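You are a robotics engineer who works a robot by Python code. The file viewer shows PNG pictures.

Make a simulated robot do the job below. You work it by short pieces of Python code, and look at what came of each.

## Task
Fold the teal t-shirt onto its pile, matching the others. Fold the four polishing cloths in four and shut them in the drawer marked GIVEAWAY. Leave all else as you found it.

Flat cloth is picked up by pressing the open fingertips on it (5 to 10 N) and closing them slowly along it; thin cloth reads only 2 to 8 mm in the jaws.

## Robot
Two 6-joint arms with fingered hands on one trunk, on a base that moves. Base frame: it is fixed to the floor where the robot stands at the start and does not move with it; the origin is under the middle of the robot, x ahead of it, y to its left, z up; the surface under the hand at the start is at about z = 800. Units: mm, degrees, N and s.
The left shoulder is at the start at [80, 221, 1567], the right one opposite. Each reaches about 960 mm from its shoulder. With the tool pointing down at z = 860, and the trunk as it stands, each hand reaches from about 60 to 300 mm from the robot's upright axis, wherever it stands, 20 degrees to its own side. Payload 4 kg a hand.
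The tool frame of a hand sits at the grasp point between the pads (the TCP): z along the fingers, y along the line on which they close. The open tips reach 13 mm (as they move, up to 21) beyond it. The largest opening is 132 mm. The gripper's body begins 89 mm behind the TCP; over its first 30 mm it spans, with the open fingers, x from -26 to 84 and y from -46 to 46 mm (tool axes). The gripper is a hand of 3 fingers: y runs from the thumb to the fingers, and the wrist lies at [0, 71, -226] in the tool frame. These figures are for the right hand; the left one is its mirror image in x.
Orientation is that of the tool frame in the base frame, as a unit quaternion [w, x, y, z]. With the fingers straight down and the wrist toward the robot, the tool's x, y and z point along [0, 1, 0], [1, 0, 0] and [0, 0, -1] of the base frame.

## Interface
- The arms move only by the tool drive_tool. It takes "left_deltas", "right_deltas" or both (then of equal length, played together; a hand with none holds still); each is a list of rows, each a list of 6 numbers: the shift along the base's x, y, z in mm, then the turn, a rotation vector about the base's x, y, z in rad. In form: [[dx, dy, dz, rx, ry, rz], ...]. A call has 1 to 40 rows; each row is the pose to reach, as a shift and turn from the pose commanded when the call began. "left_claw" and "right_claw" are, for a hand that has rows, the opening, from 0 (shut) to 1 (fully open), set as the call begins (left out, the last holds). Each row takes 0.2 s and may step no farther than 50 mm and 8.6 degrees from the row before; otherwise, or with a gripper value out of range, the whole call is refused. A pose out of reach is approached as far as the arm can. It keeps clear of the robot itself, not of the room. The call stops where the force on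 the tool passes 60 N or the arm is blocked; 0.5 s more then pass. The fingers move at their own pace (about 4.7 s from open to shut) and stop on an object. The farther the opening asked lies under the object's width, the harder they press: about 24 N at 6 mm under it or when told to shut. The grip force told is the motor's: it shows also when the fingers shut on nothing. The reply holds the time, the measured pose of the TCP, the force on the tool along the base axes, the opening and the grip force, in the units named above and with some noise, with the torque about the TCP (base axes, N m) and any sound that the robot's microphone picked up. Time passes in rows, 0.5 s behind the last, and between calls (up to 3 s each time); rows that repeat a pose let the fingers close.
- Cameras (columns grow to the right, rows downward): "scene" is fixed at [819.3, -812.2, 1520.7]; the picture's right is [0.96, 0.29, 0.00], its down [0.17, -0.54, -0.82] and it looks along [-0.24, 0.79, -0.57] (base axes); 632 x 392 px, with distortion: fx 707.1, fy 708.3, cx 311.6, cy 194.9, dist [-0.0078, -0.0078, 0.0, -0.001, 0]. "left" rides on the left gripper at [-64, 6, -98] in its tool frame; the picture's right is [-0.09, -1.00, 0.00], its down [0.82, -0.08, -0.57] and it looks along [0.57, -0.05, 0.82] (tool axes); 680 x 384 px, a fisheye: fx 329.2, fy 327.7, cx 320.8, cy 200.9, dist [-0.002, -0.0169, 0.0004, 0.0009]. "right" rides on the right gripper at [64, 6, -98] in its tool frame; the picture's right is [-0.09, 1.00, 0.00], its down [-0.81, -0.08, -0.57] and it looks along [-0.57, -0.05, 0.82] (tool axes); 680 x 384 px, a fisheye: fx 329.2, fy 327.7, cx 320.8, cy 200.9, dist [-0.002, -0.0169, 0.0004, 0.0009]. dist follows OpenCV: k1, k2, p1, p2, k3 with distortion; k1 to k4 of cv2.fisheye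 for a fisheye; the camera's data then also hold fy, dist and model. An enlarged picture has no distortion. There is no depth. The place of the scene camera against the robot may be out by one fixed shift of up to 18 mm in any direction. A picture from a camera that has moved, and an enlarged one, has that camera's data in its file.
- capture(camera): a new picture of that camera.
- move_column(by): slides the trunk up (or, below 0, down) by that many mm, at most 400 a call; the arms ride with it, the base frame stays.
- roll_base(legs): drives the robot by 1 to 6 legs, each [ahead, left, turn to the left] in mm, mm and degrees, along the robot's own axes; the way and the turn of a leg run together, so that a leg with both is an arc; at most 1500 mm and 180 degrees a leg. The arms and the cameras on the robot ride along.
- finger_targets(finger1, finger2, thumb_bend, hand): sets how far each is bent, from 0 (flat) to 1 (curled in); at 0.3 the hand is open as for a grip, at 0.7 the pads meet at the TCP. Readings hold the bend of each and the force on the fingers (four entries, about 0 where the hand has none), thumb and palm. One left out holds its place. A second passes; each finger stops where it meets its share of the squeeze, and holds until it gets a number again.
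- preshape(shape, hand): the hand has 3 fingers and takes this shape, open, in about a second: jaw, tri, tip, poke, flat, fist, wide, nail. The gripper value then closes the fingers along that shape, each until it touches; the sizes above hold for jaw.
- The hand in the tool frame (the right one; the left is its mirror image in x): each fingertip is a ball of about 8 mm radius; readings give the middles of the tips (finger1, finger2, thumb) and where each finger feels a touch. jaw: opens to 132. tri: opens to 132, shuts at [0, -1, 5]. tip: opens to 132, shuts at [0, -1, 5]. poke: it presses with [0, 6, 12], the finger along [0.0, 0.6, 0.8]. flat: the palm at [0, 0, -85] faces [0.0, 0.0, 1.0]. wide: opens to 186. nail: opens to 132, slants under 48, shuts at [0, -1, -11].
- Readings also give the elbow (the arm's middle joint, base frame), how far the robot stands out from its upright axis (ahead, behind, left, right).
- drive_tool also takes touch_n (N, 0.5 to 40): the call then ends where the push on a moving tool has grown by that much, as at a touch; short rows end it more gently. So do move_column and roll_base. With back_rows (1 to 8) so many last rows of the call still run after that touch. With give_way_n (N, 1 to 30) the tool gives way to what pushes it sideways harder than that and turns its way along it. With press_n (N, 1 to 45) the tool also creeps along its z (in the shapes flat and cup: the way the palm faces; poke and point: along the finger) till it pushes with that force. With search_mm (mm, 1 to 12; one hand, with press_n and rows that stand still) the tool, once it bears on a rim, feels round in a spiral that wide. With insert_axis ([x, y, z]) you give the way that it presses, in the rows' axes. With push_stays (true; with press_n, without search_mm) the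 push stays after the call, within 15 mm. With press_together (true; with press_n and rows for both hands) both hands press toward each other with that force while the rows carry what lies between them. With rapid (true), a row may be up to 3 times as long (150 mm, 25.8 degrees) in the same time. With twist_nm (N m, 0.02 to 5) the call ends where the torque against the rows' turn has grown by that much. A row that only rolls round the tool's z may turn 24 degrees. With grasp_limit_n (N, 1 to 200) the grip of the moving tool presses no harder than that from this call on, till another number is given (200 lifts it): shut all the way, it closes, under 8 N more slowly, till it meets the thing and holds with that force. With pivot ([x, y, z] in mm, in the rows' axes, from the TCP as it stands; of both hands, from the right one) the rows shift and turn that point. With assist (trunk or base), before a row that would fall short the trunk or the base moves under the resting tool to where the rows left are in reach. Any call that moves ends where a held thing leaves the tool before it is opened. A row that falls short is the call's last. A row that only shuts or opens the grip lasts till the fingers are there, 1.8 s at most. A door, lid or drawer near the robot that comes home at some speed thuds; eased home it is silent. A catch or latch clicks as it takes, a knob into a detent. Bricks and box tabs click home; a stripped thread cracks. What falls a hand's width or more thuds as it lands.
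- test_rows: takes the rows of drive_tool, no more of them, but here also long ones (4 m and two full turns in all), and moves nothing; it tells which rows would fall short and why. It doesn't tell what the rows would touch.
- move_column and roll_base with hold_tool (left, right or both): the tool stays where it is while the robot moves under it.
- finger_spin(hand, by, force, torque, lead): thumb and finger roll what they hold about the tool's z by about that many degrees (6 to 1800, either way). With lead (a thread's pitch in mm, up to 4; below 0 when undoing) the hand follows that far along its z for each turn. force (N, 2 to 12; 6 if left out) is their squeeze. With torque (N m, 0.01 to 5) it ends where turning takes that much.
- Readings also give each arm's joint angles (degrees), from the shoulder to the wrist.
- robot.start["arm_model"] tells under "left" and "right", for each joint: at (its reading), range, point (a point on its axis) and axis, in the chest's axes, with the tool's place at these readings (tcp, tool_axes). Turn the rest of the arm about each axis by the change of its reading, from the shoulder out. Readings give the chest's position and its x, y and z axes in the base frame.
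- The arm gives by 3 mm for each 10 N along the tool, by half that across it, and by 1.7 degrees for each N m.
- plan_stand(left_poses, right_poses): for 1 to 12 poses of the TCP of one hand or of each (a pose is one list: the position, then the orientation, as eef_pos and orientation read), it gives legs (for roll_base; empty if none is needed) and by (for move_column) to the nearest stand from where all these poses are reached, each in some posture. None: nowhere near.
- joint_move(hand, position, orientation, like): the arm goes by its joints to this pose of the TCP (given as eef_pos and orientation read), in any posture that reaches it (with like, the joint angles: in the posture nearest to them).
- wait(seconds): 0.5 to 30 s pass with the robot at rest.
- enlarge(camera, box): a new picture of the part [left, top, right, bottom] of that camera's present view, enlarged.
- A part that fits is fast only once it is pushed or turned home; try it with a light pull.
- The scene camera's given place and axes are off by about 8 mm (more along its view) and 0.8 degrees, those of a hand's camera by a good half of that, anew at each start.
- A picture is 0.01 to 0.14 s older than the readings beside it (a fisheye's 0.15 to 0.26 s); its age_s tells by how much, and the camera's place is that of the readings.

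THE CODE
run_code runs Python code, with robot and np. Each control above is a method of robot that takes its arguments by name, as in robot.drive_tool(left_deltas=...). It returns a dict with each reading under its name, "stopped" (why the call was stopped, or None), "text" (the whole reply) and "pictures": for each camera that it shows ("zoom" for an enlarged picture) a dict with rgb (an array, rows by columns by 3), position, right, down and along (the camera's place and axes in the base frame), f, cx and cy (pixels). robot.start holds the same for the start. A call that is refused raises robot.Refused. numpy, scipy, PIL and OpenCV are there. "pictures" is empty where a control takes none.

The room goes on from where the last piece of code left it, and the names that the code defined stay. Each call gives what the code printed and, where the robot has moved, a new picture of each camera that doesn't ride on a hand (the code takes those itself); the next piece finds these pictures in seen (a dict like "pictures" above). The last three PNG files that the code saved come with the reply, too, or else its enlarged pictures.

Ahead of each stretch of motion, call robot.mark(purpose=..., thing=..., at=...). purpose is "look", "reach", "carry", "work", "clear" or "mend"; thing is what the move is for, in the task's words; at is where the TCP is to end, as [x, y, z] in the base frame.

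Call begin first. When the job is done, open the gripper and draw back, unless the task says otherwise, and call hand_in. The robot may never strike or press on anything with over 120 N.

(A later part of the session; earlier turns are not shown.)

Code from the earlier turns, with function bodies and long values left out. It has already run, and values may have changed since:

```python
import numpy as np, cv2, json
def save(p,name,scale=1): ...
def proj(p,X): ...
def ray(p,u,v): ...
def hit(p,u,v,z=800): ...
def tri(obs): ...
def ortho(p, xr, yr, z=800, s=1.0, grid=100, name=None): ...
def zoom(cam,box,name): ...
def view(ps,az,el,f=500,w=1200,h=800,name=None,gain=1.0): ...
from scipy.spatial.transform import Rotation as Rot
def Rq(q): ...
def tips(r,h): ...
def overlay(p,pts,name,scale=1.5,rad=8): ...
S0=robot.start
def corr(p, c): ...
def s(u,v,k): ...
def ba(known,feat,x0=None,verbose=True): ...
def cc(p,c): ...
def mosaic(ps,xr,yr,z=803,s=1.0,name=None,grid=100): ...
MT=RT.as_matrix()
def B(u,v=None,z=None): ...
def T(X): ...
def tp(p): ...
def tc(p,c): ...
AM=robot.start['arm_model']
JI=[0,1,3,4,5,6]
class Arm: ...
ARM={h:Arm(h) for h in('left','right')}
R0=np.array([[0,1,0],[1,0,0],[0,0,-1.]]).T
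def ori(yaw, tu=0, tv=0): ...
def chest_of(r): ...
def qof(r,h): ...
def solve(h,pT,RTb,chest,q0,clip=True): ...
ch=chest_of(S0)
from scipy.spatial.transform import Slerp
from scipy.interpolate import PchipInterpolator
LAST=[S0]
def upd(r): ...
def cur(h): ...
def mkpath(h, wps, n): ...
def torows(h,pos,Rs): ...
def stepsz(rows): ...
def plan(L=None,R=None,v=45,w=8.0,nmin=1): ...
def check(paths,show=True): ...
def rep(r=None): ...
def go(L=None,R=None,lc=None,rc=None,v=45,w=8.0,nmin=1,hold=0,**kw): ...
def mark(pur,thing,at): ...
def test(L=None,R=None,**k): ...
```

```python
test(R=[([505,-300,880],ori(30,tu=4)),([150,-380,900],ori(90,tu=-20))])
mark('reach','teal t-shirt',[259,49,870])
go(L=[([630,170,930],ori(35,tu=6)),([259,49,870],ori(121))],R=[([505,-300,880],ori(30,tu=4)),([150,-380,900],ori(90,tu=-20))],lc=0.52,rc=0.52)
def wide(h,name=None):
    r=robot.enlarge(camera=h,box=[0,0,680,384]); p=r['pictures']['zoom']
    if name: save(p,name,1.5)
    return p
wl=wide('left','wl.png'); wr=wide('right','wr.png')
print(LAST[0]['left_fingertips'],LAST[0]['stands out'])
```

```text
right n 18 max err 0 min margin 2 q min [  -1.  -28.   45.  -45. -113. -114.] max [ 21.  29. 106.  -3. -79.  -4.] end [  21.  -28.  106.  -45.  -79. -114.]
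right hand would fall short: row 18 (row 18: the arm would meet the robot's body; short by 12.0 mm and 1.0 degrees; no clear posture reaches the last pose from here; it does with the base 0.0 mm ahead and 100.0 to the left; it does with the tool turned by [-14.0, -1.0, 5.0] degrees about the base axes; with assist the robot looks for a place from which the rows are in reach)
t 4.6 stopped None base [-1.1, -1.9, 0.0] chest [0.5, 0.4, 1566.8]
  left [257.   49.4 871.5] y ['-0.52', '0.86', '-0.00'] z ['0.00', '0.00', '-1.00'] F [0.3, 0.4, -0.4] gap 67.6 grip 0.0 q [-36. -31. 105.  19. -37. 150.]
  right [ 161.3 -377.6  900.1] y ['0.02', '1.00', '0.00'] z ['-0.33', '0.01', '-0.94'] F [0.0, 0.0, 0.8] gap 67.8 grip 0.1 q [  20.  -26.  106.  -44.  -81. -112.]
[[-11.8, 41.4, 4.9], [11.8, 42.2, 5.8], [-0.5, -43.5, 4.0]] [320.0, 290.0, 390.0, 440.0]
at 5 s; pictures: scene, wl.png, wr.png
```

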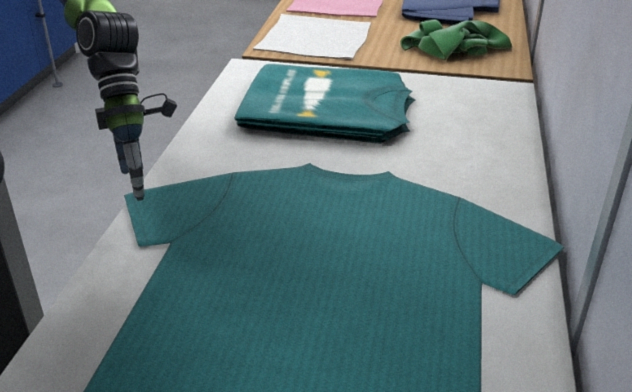

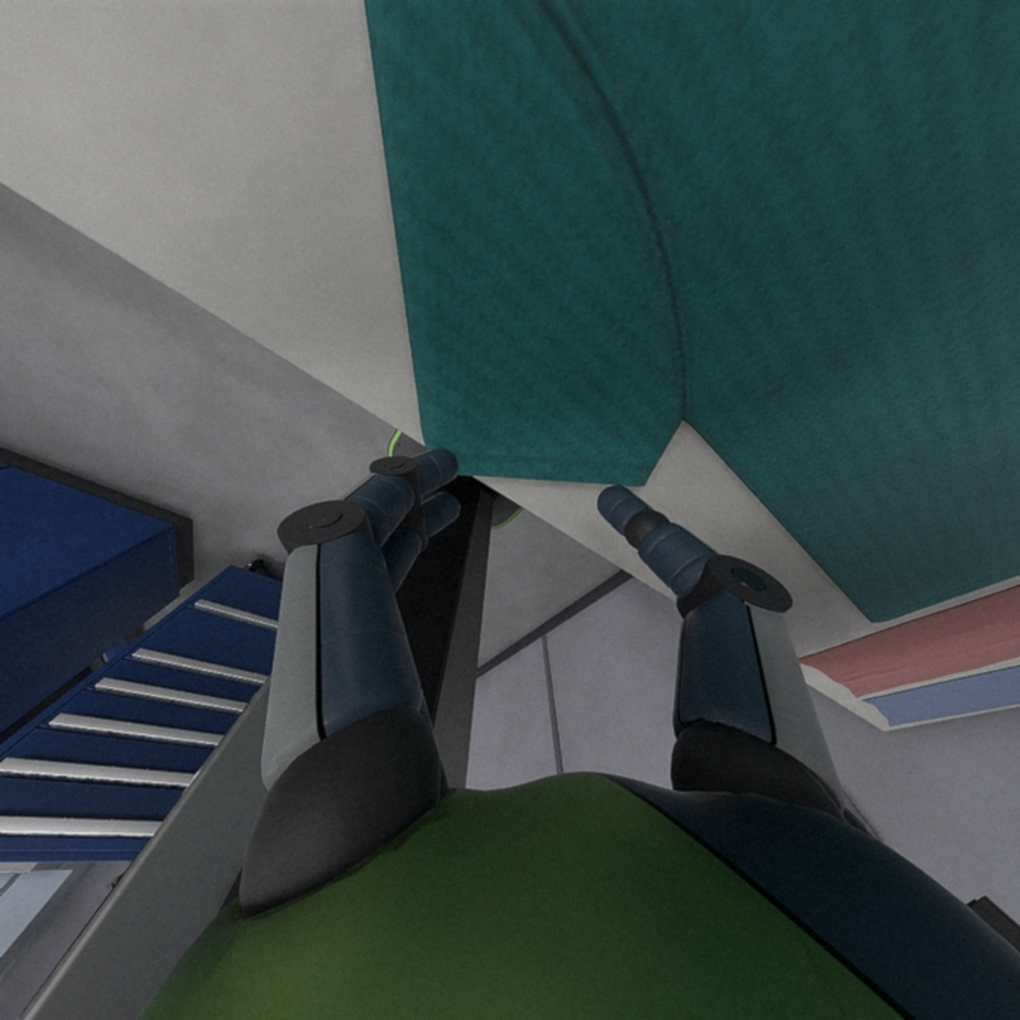

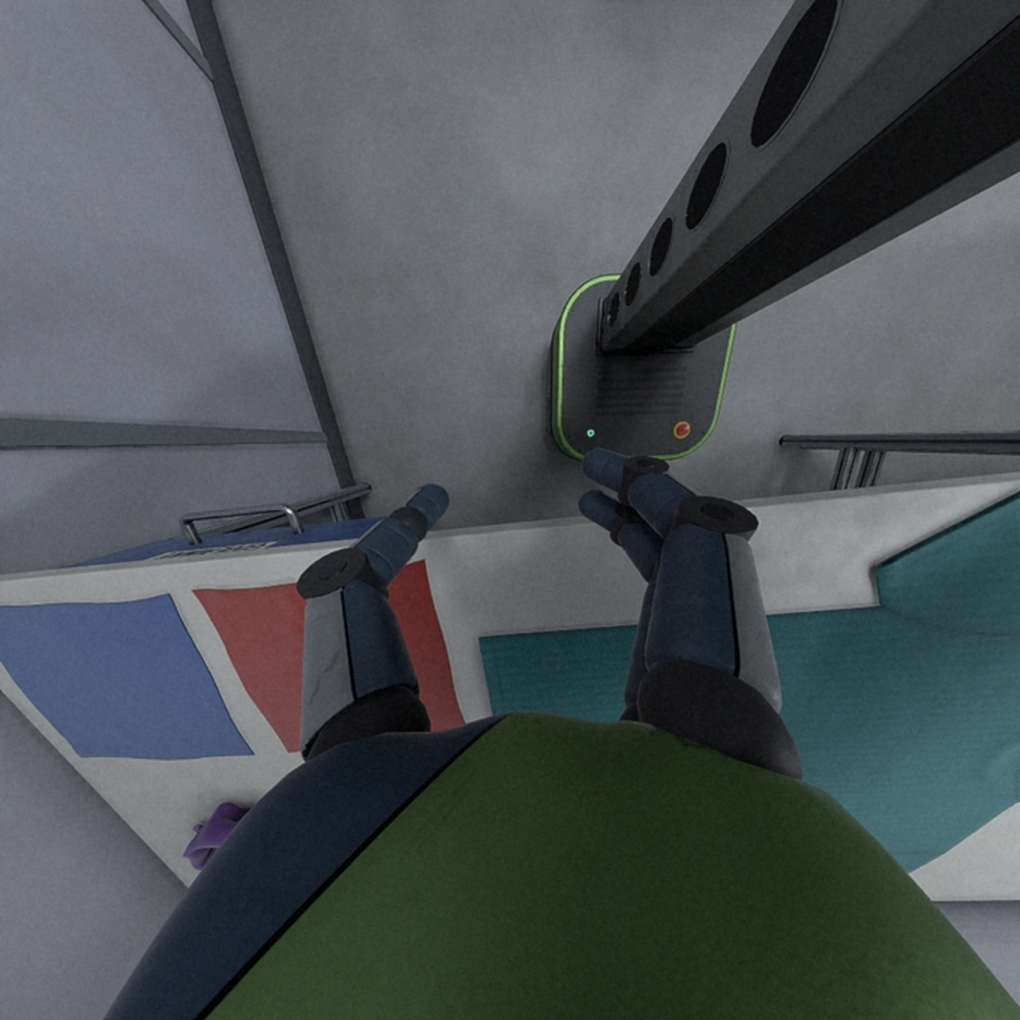

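```python
fr=robot.capture(camera='right')['pictures']['right']; save(fr,'fr.png',2)
def zoomat(cam,X,half=30,name=None):
    p=robot.capture(camera=cam)['pictures'][cam]
    u,v=proj(cc(p,cam),B(X)); H,W=p['rgb'].shape[:2]
    box=[int(max(0,u-half)),int(max(0,v-half)),int(min(W,u+half)),int(min(H,v+half))]
    z=robot.enlarge(camera=cam,box=box)['pictures']['zoom']
    if name: save(z,name)
    return z
zl=zoomat('right',[225,-760,700],50,'zl.png')
v=view([tc(zl,'right')],-75,-40,f=1200,w=1000,h=700,name='vl.png',gain=1.5)
```

```text
at 5 s; pictures: fr.png, zl.png, vl.png
```

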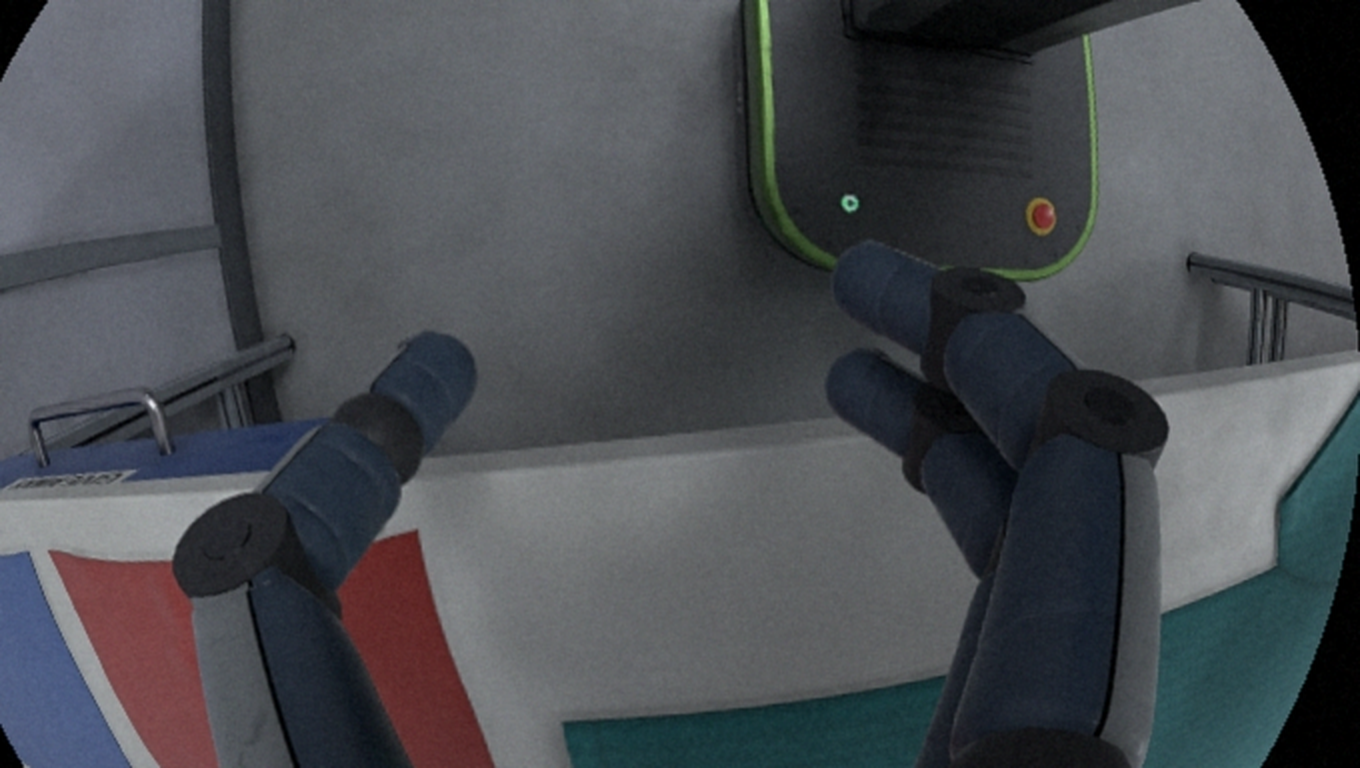

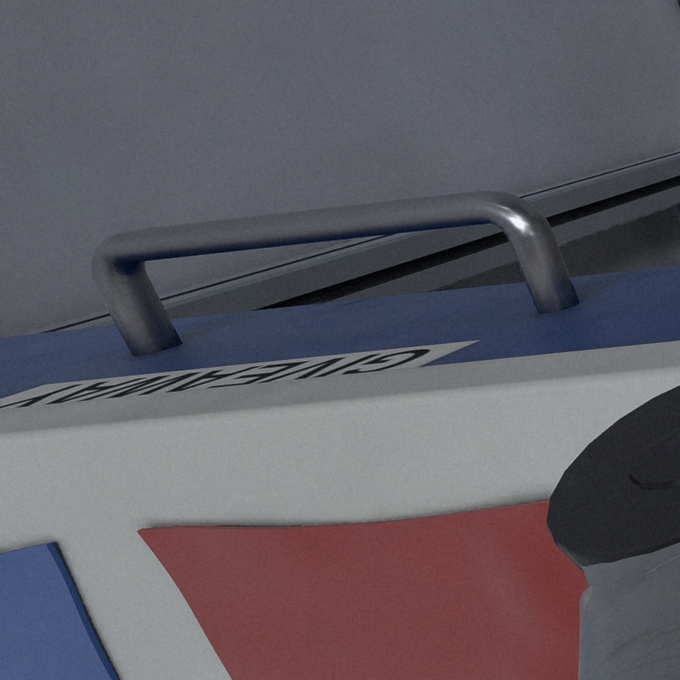

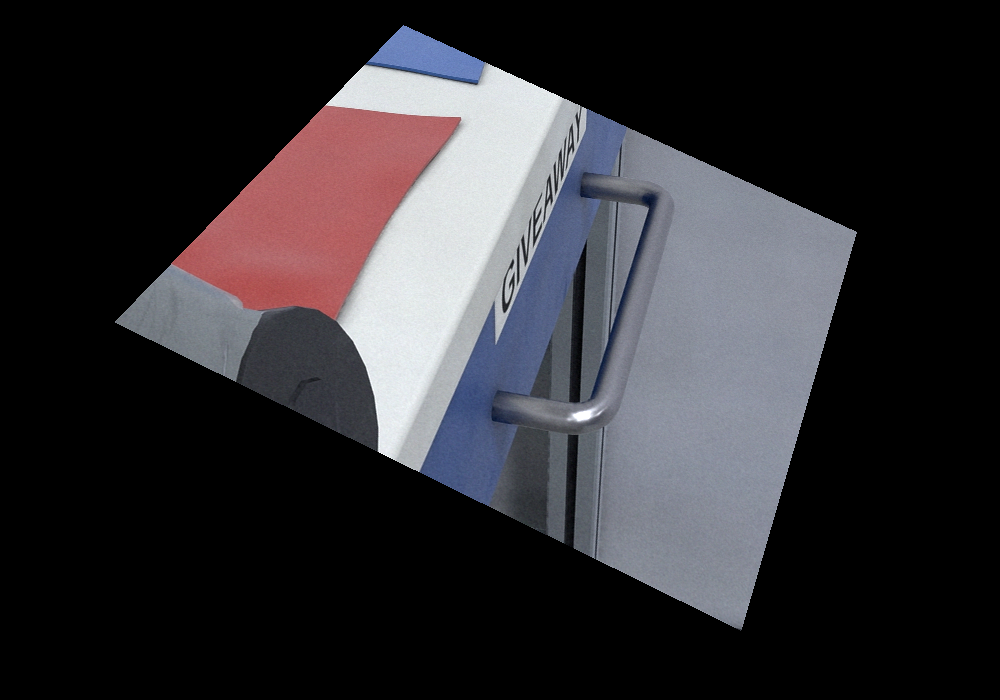

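```python
WR1=tc(wr,'right'); ZL1=tc(zl,'right'); FR1=tc(fr,'right'); WL1=tc(wl,'left')
ortho(WR1,(-900,1100),(-1500,1200),z=0,s=0.5,grid=200,name='o1.png')
ortho(WR1,(100,1000),(-1200,200),z=802,s=1,grid=100,name='o2.png')
def hitu(p,u,v,U):
    d=ray(p,u,v); return p['position']+(U-p['position'][0])/d[0]*d
for U in(219,230,240):
    print(U,[hitu(ZL1,*a,U) for a in[(157,350),(558,307),(0,336),(679,267)]],[hitu(WR1,a[0]/1.5,a[1]/1.5,U) for a in[(381,519),(60,568)]])
print(WR1['position'])
zz=zoom('right',(400,0,600,160),'zz.png'); ZB1=tc(zz,'right')
```

```text
219 [array([ 219. , -830.5,  724.8]), array([ 219. , -681.4,  721.2]), array([ 219. , -963.4,  681.2]), array([ 219. , -668.1,  681.9])] [array([ 219. , -581.3,  692.2]), array([ 219. , -948.2,  771.6])]
230 [array([ 230. , -890.2,  686.9]), array([ 230. , -721.7,  682.8]), array([  230. , -1040.3,   637.6]), array([ 230. , -706.6,  638.4])] [array([ 230. , -608.6,  650.1]), array([  230. , -1023.1,   739.8])]
240 [array([ 240. , -944.4,  652.4]), array([ 240. , -758.3,  647.9]), array([  240. , -1110.2,   597.9]), array([ 240. , -741.6,  598.8])] [array([ 240. , -633.3,  611.7]), array([  240. , -1091.2,   710.8])]
[ 134.4 -371.9 1016.5]
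at 5 s; pictures: o1.png, o2.png, zz.png
```

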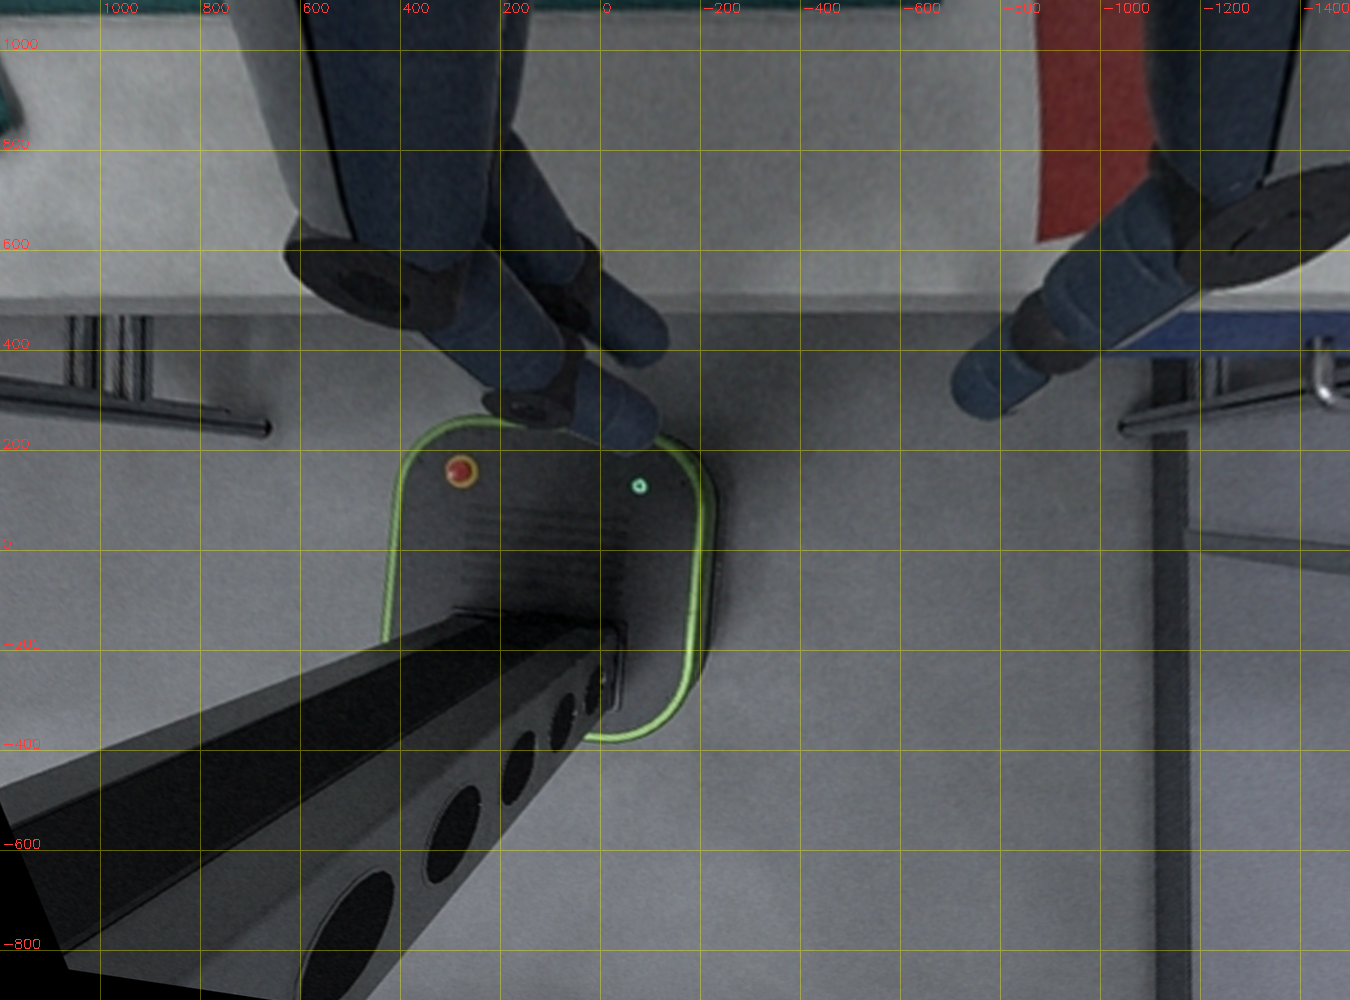

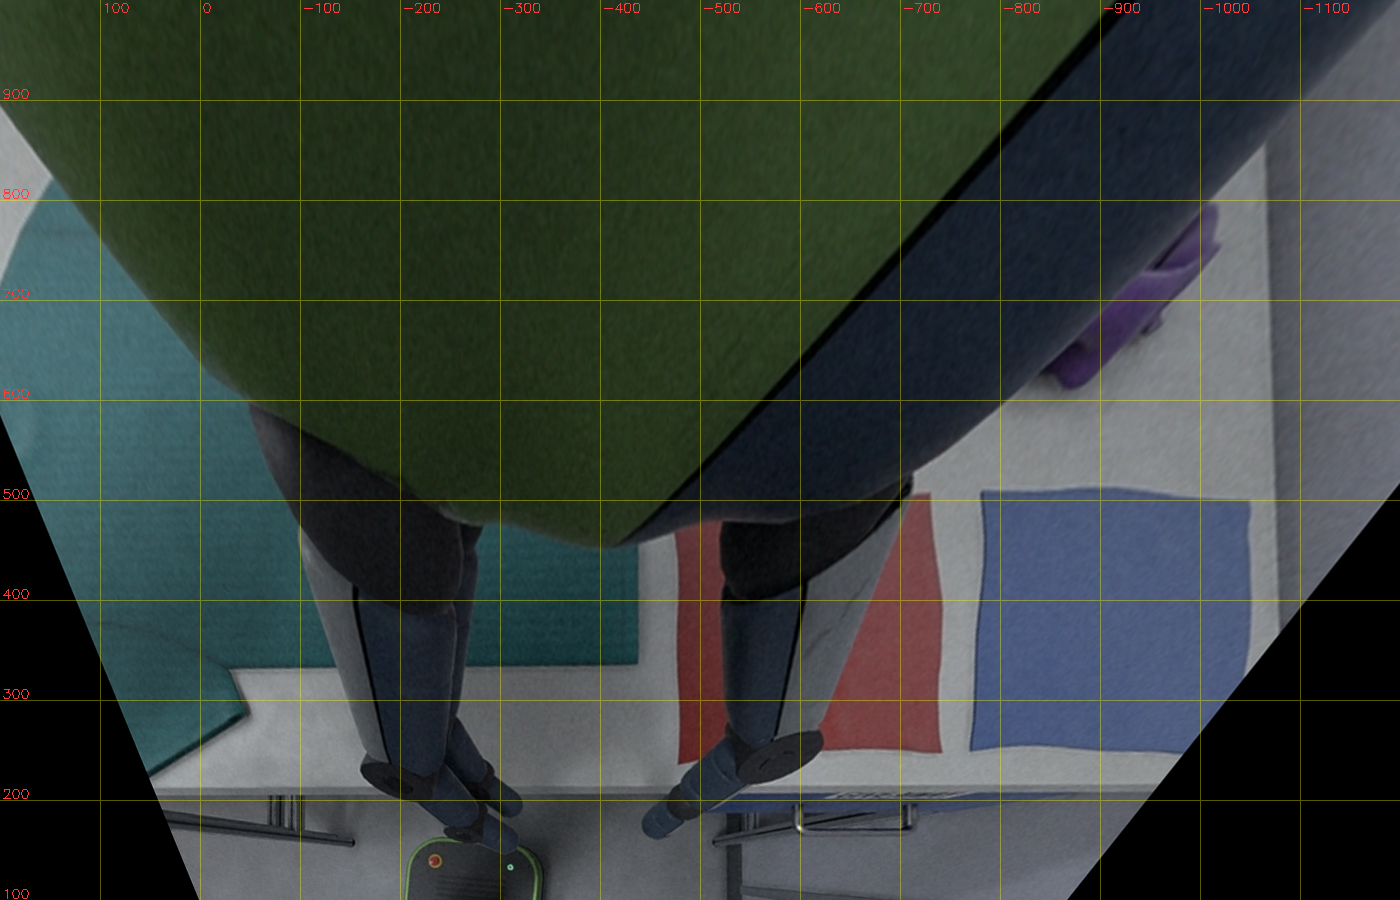

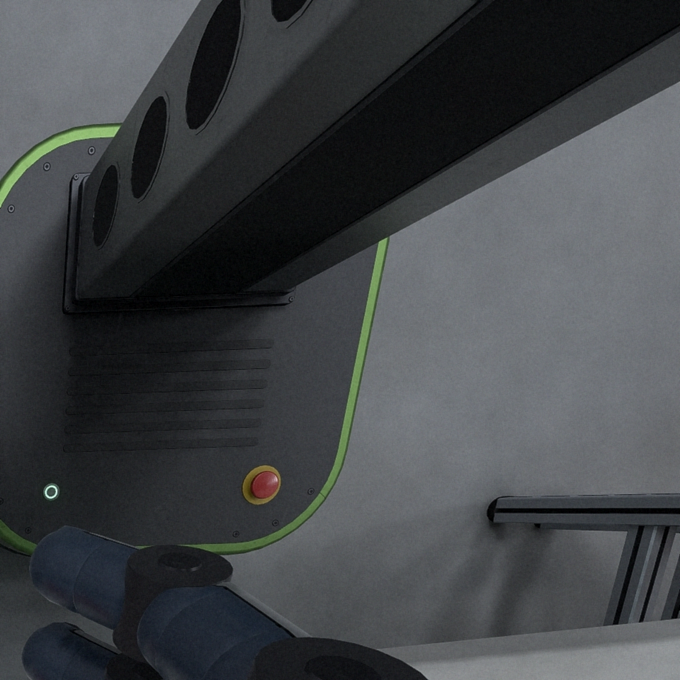

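```python
mark('reach','teal t-shirt',[357,-388,817])
go(L=[([261,50,824],ori(121))],R=[([300,-386,875],ori(90,tu=-4)),([357,-388,824],ori(90))],v=40)
def still(n): return [[0.]*6]*n
r=upd(robot.drive_tool(left_deltas=still(5),right_deltas=still(5),press_n=7)); rep(r); print(r['text'])
def cams(*hs,scale=2):
    out={}
    for h in hs:
        p=robot.capture(camera=h)['pictures'][h]; save(p,h+'.png',scale); out[h]=tc(p,h)
    return out
C=cams('left','right')
```

```text
t 6.7 stopped None base [-1.1, -1.9, 0.0] chest [0.9, -0.1, 1566.8]
  left [261.1  49.7 824. ] y ['-0.51', '0.86', '0.00'] z ['-0.01', '0.00', '-1.00'] F [-0.3, 0.1, -0.2] gap 67.6 grip 0.2 q [-34. -27.  95.  25. -32. 143.]
  right [ 357.6 -387.9  823.4] y ['0.00', '1.00', '-0.00'] z ['-0.01', '-0.00', '-1.00'] F [0.2, 0.0, -0.1] gap 67.8 grip 0.0 q [ 12.  -6.  78. -43. -66. -91.]
t 8.3 stopped None base [-1.1, -1.9, 0.0] chest [-0.1, 0.3, 1567.0]
  left [261.8  49.3 815.3] y ['-0.51', '0.86', '0.00'] z ['-0.00', '0.00', '-1.00'] F [0.3, 0.7, 9.7] gap 67.8 grip 0.0 q [-34. -26.  93.  26. -31. 142.]
  right [ 358.  -388.2  815.3] y ['0.00', '1.00', '0.00'] z ['0.00', '0.00', '-1.00'] F [-0.7, -1.2, 9.3] gap 68.0 grip 0.1 q [ 12.  -6.  76. -43. -64. -90.]
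t: 8.3
left_eef_pos: [256.5, 71.9, 815.3]
left_orientation: [-0.002, -0.308, 0.951, 0.001]
left_ft_force: [0.3, 0.7, 9.7]
left_mean force: [0.24, 0.17, 3.09]
left_wrist_torque: [0.04, 0.08, 0.0]
left_finger_gap: 67.8
left_gripper_force: 0.0
left_shape: jaw
left_bend: [0.49, 0.49, 0.5]
left_finger forces: [0.0, 0.1, 0.1, 0.1, 0.0, 0.1]
left_fingertips: [[-11.8, 41.4, 4.9], [11.8, 42.2, 5.8], [-0.5, -43.5, 4.0]]
left_joint angles: [-34.0, -26.5, 0.0, 92.6, 25.8, -30.7, 141.8]
left_elbow: [-30.0, 295.0, 1214.0]
right_eef_pos: [390.5, -355.5, 815.3]
right_orientation: [0.0, -0.043, 0.999, 0.001]
right_ft_force: [-0.7, -1.2, 9.3]
right_mean force: [-0.18, -0.55, 3.28]
right_wrist_torque: [0.38, 0.02, 0.01]
right_finger_gap: 68.0
right_gripper_force: 0.1
right_shape: jaw
right_bend: [0.5, 0.5, 0.49]
right_finger forces: [0.0, 0.0, 0.1, 0.1, 0.0, 0.0]
right_fingertips: [[11.5, 42.3, 5.6], [-12.4, 42.0, 5.2], [0.3, -42.7, 4.1]]
right_joint angles: [12.0, -5.6, 0.0, 76.2, -42.8, -64.5, -90.0]
right_elbow: [81.0, -221.0, 1190.0]
left joints allow a turn about the tool's z of: [330.0, 0.0]
right joints allow a turn about the tool's z of: [290.0, -50.0]
trunk travel left (down, up): [-819.0, 21.0]
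robot x, y, heading: [-1.1, -1.9, 0.0]
stands out: [430.0, 290.0, 370.0, 430.0]
chest position: [-0.1, 0.3, 1567.0]
chest axes: [[1.0, 0.0, 0.0001], [0.0, 1.0, -0.0002], [-0.0001, 0.0002, 1.0]]
at 8 s; pictures: scene, left.png, right.png
```

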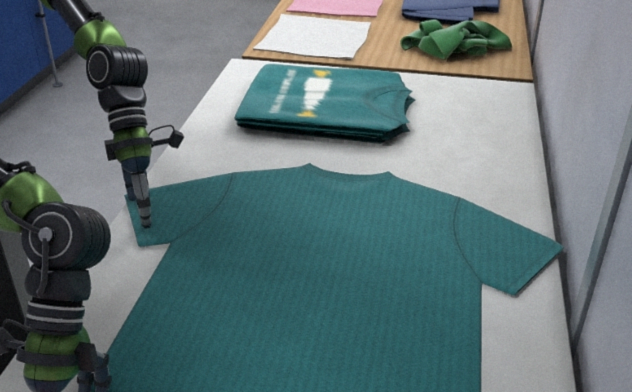

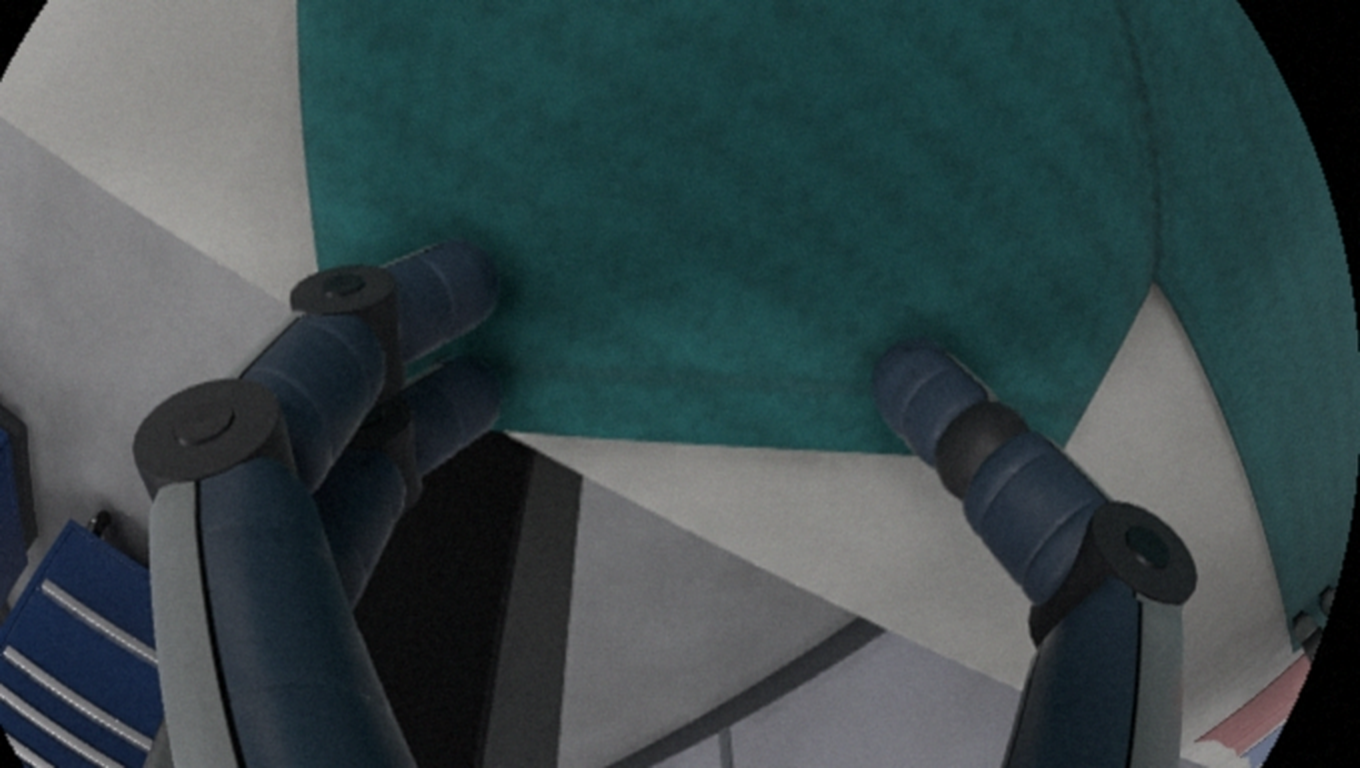

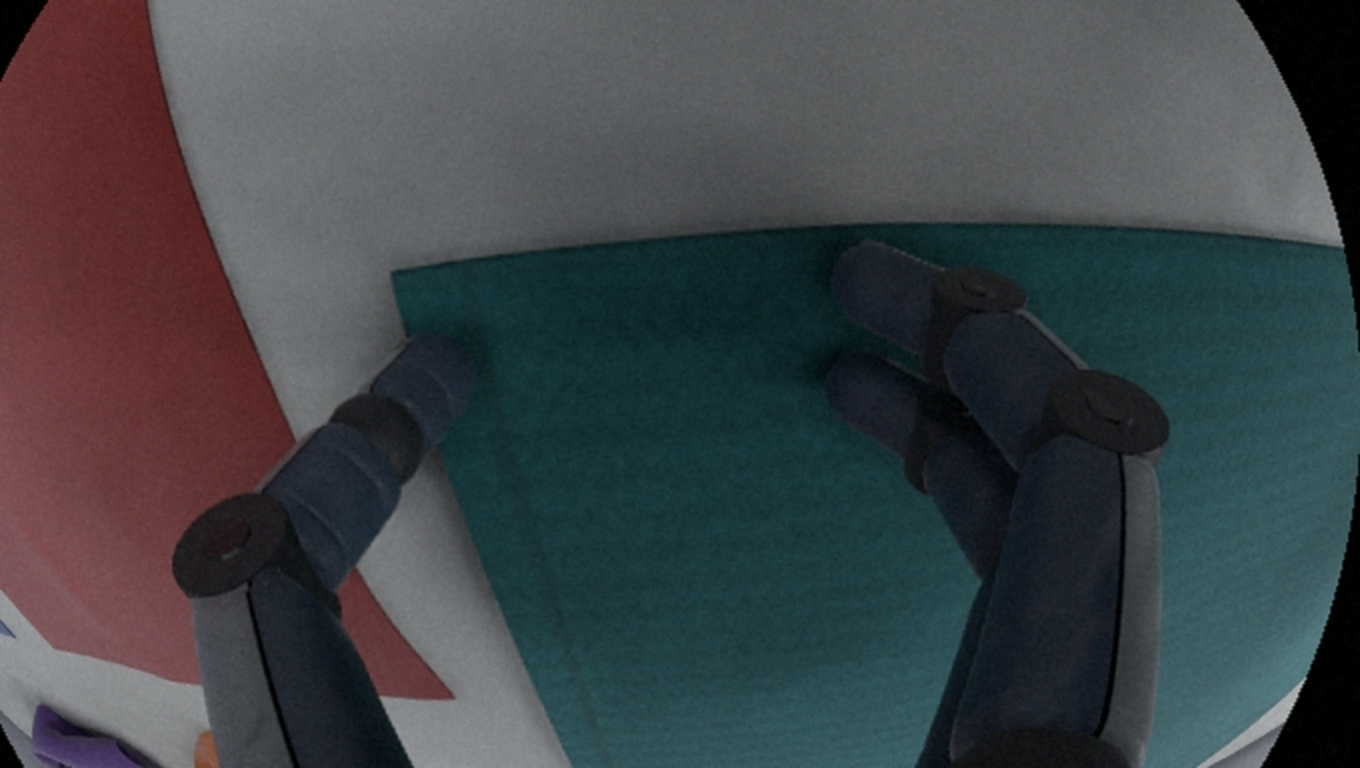

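```python
mark('work','teal t-shirt',[357,-360,815])
def slide(d,n,extra=2):
    d=B(d); return [list(map(float,np.r_[d*min(1,(i+1)/n),0,0,0])) for i in range(n+extra)]
r=upd(robot.drive_tool(left_deltas=still(14),right_deltas=slide([0,28,0],12),left_claw=0,right_claw=0,press_n=7)); rep(r)
print(r['left_finger forces'],r['right_finger forces'],r['left_fingertips'],r['right_fingertips'])
C=cams('left','right')
```

```text
t 11.8 stopped None base [-1.1, -1.8, 0.0] chest [-0.3, 1.2, 1566.8]
  left [261.3  49.5 816. ] y ['-0.51', '0.86', '-0.00'] z ['-0.00', '-0.00', '-1.00'] F [0.0, 0.8, 9.4] gap 4.0 grip 0.1 q [-34. -27.  93.  26. -30. 141.]
  right [ 358.  -358.9  816.5] y ['0.00', '1.00', '0.00'] z ['0.00', '0.00', '-1.00'] F [0.0, 0.8, 8.0] gap 1.2 grip 3.3 q [  7.  -7.  78. -43. -68. -86.]
[0.0, 0.0, 0.0, 0.1, 0.0, 0.0] [0.0, 0.0, 0.1, 0.0, 0.0, 0.1] [[-12.4, 8.1, 4.8], [12.2, 4.7, 6.9], [-0.7, -15.0, 4.0]] [[11.5, 11.6, 5.7], [-11.2, 11.1, 5.4], [0.3, -9.6, 5.2]]
at 12 s; pictures: scene, left.png, right.png
```

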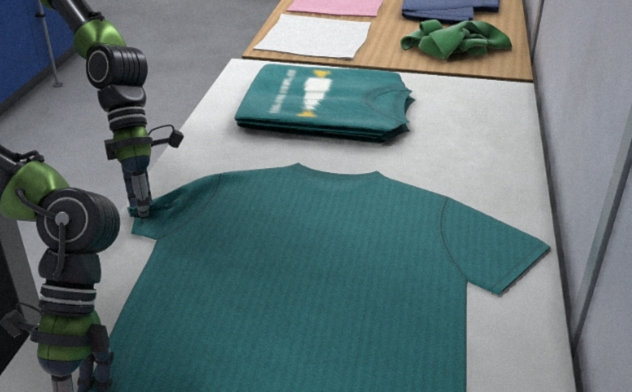

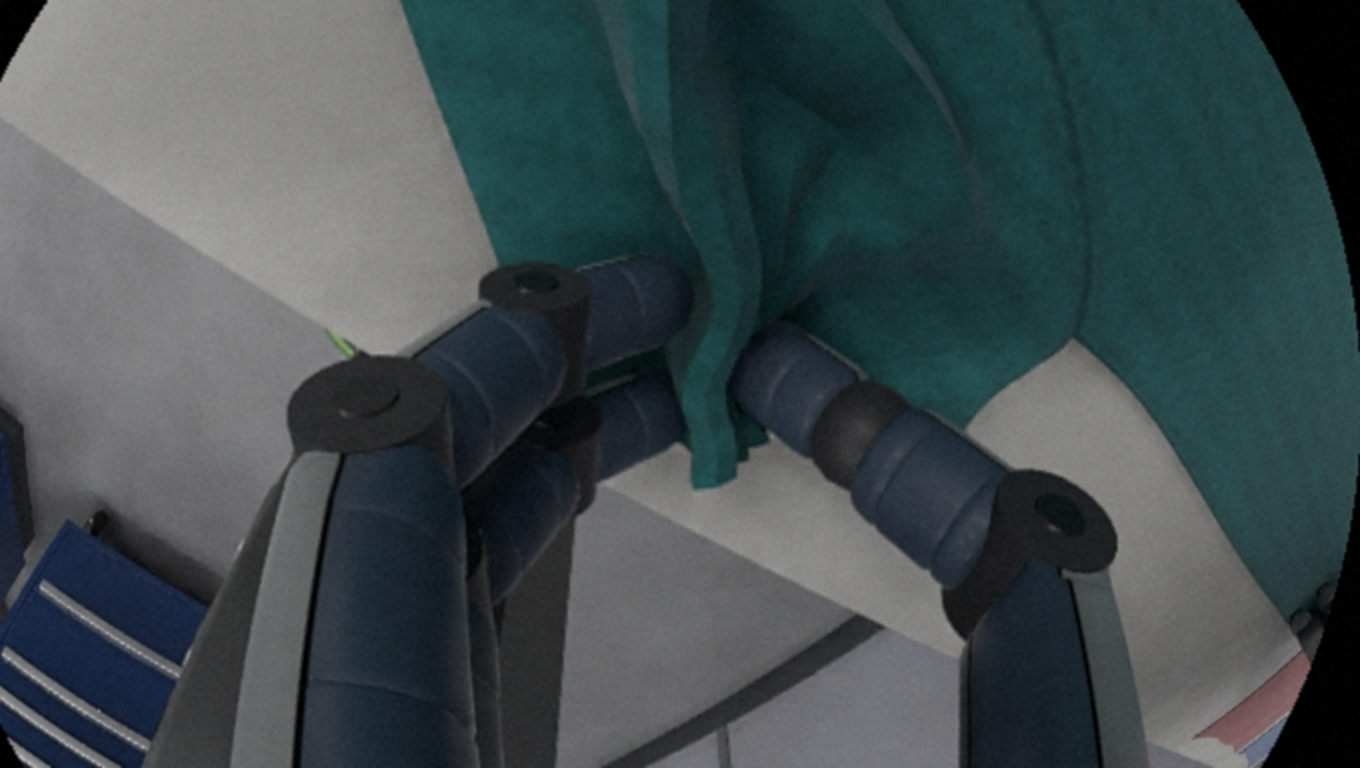

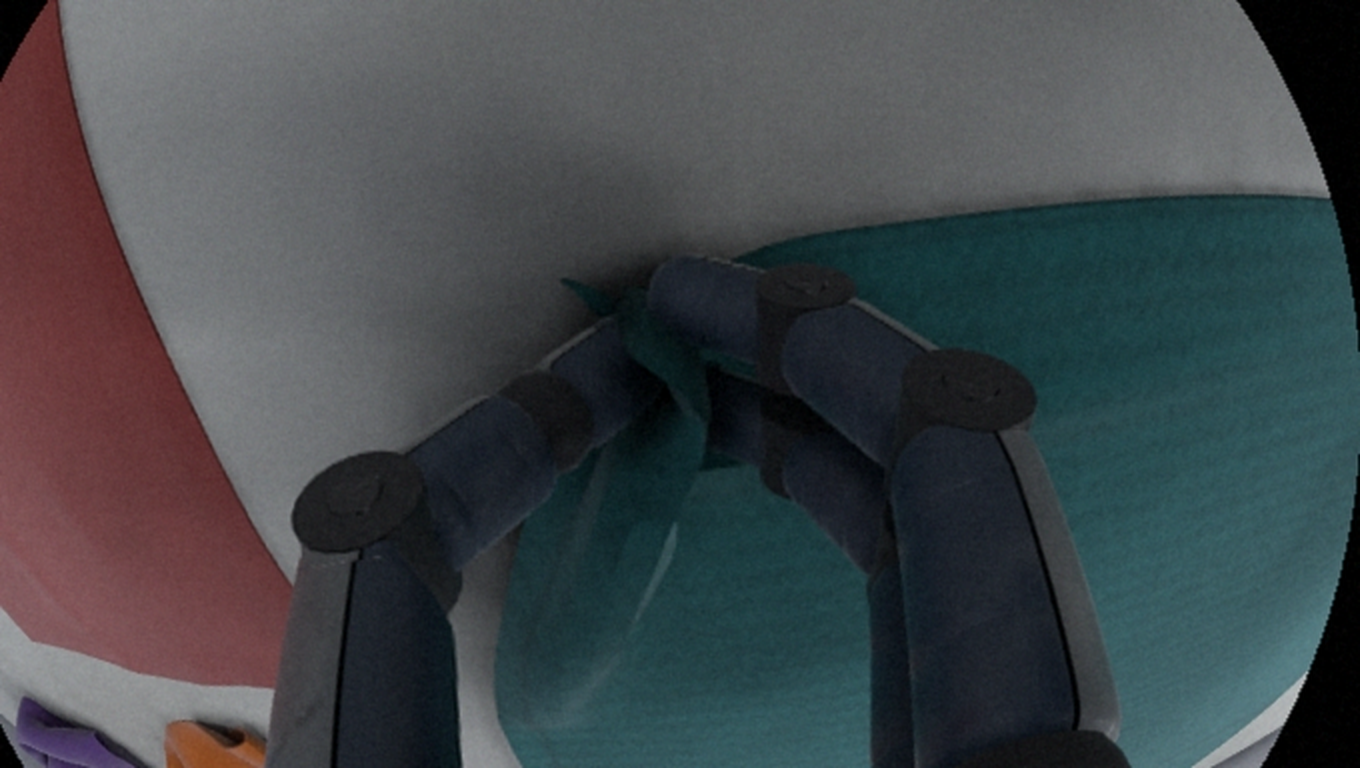

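```python
def scene_ortho(ur=(150,1000),vr=(-400,750),z=803,s=1.2,name='os.png',grid=50):
    p=robot.capture(camera='scene')['pictures']['scene']; q=tc(p,'scene'); ortho(q,ur,vr,z=z,s=s,grid=grid,name=name); return q
scene_ortho()
r=robot.enlarge(camera='right',box=[0,0,680,384]); upd(r); print(r.keys())
ortho(tc(r['pictures']['zoom'],'right'),(200,900),(-700,100),z=803,s=1.2,grid=50,name='o2.png');
```

```text
dict_keys(['stopped', 'text', '0.48 times; it has an f, cx and cy of its own', 'pictures'])
at 13 s; pictures: os.png, o2.png
```

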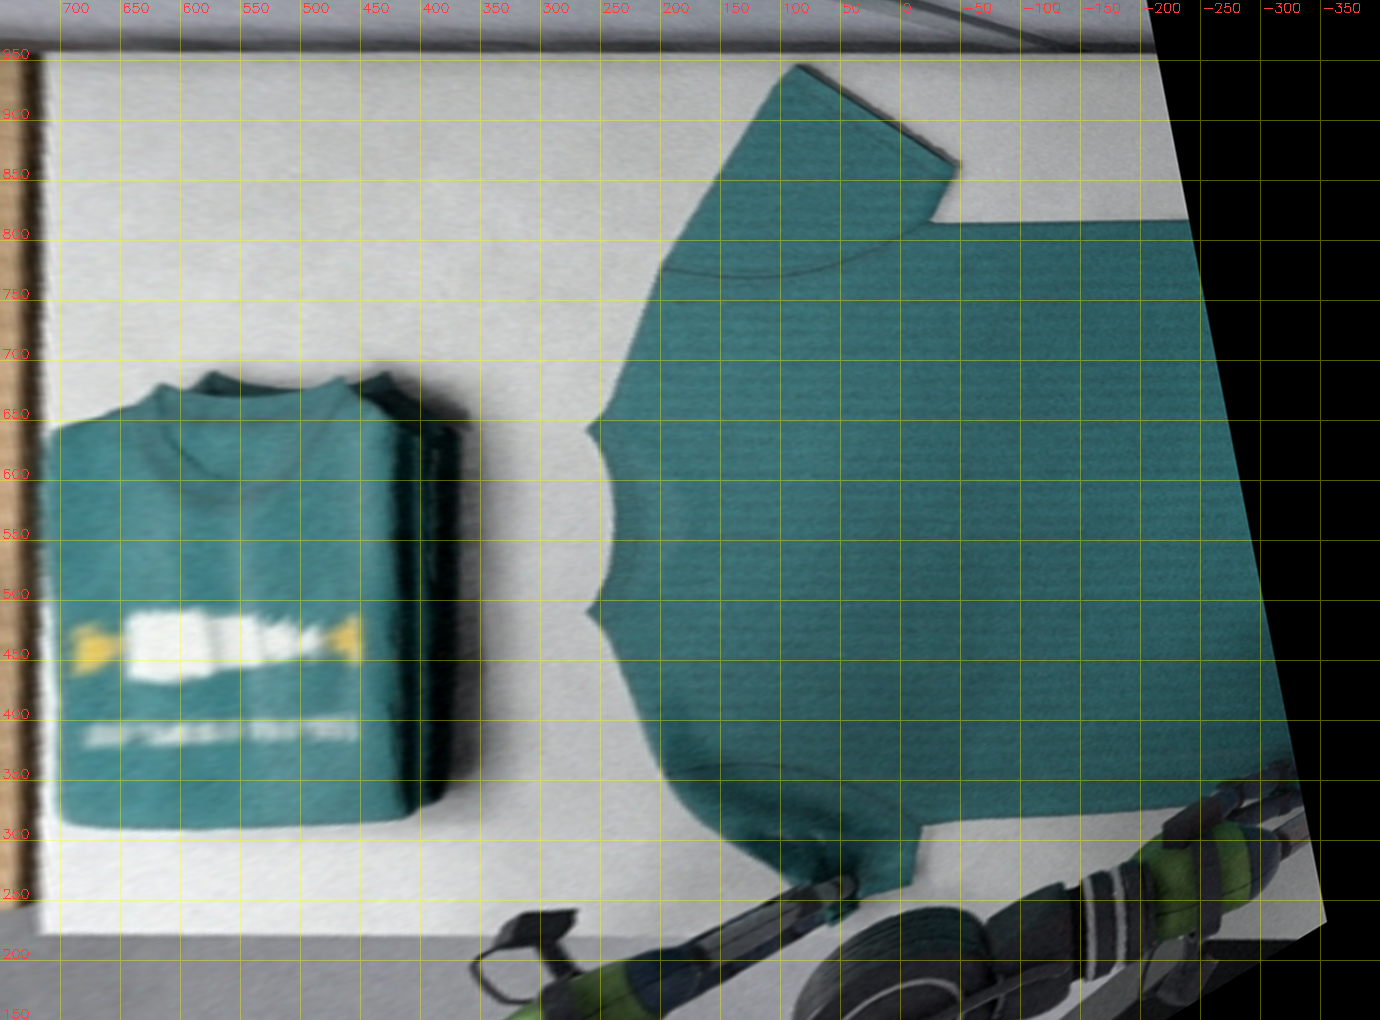

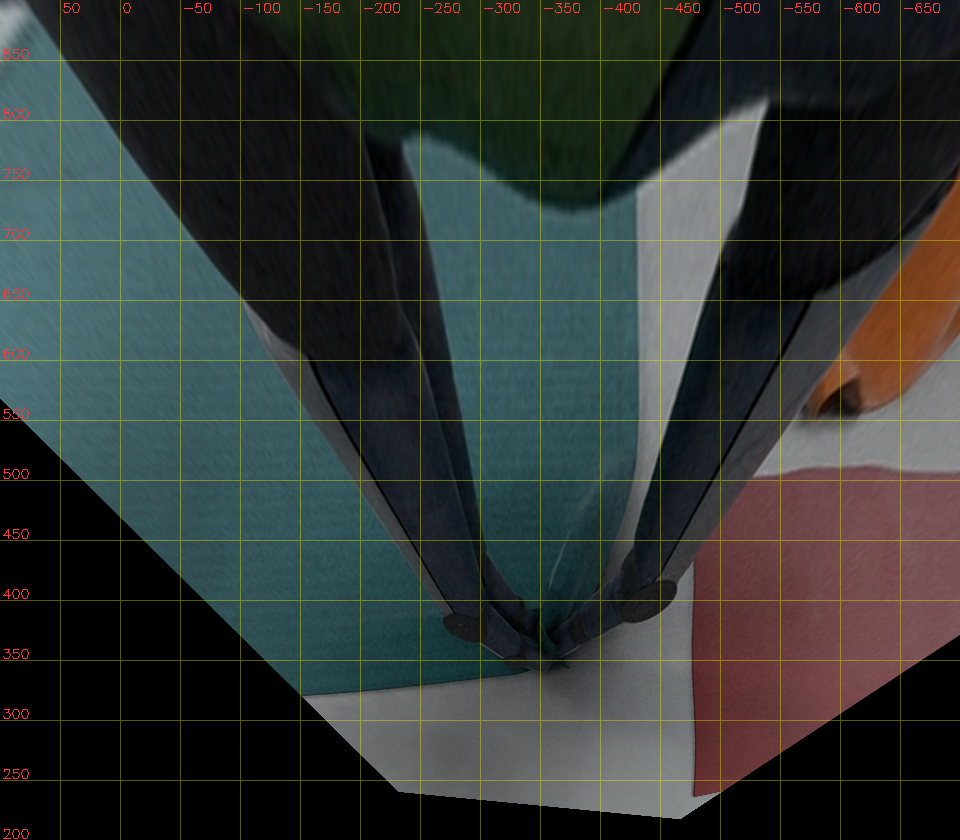

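```python
mark('work','teal t-shirt',[426,50,958])
L=[([322,50,903],ori(108),1),([426,50,958],ori(90),2)]; R=[([384,-362,852],ori(90,tu=-8),1),([426,-367,876],ori(90,tu=-20),2)]
test(L,R,v=25,w=5)
go(L,R,v=25,w=5)
C=cams('left','right')
```

```text
left n 11 max err 0 min margin 31 q min [-32. -26.  95.  28. -84. 106.] max [-11.  -6. 106.  38. -34. 138.] end [-11.  -6. 101.  38. -84. 106.]
right n 11 max err 0 min margin 27 q min [   4.   -6.   60.  -43.  -88. -100.] max [  7.  15.  77. -42. -69. -87.] end [   4.   15.   60.  -43.  -88. -100.]
every row is in reach
t 16.2 stopped None base [-1.1, -1.9, 0.0] chest [3.0, -0.4, 1566.8]
  left [425.3  50.2 955.2] y ['-0.00', '1.00', '0.01'] z ['0.00', '0.01', '-1.00'] F [0.5, -0.1, -0.6] gap 2.4 grip 23.9 q [-11.  -7. 102.  38. -84. 106.]
  right [ 425.2 -368.3  872.7] y ['0.00', '1.00', '0.00'] z ['-0.34', '0.00', '-0.94'] F [0.2, 0.3, -0.1] gap 2.5 grip 23.8 q [   4.   14.   61.  -42.  -88. -100.]
at 16 s; pictures: scene, left.png, right.png
```

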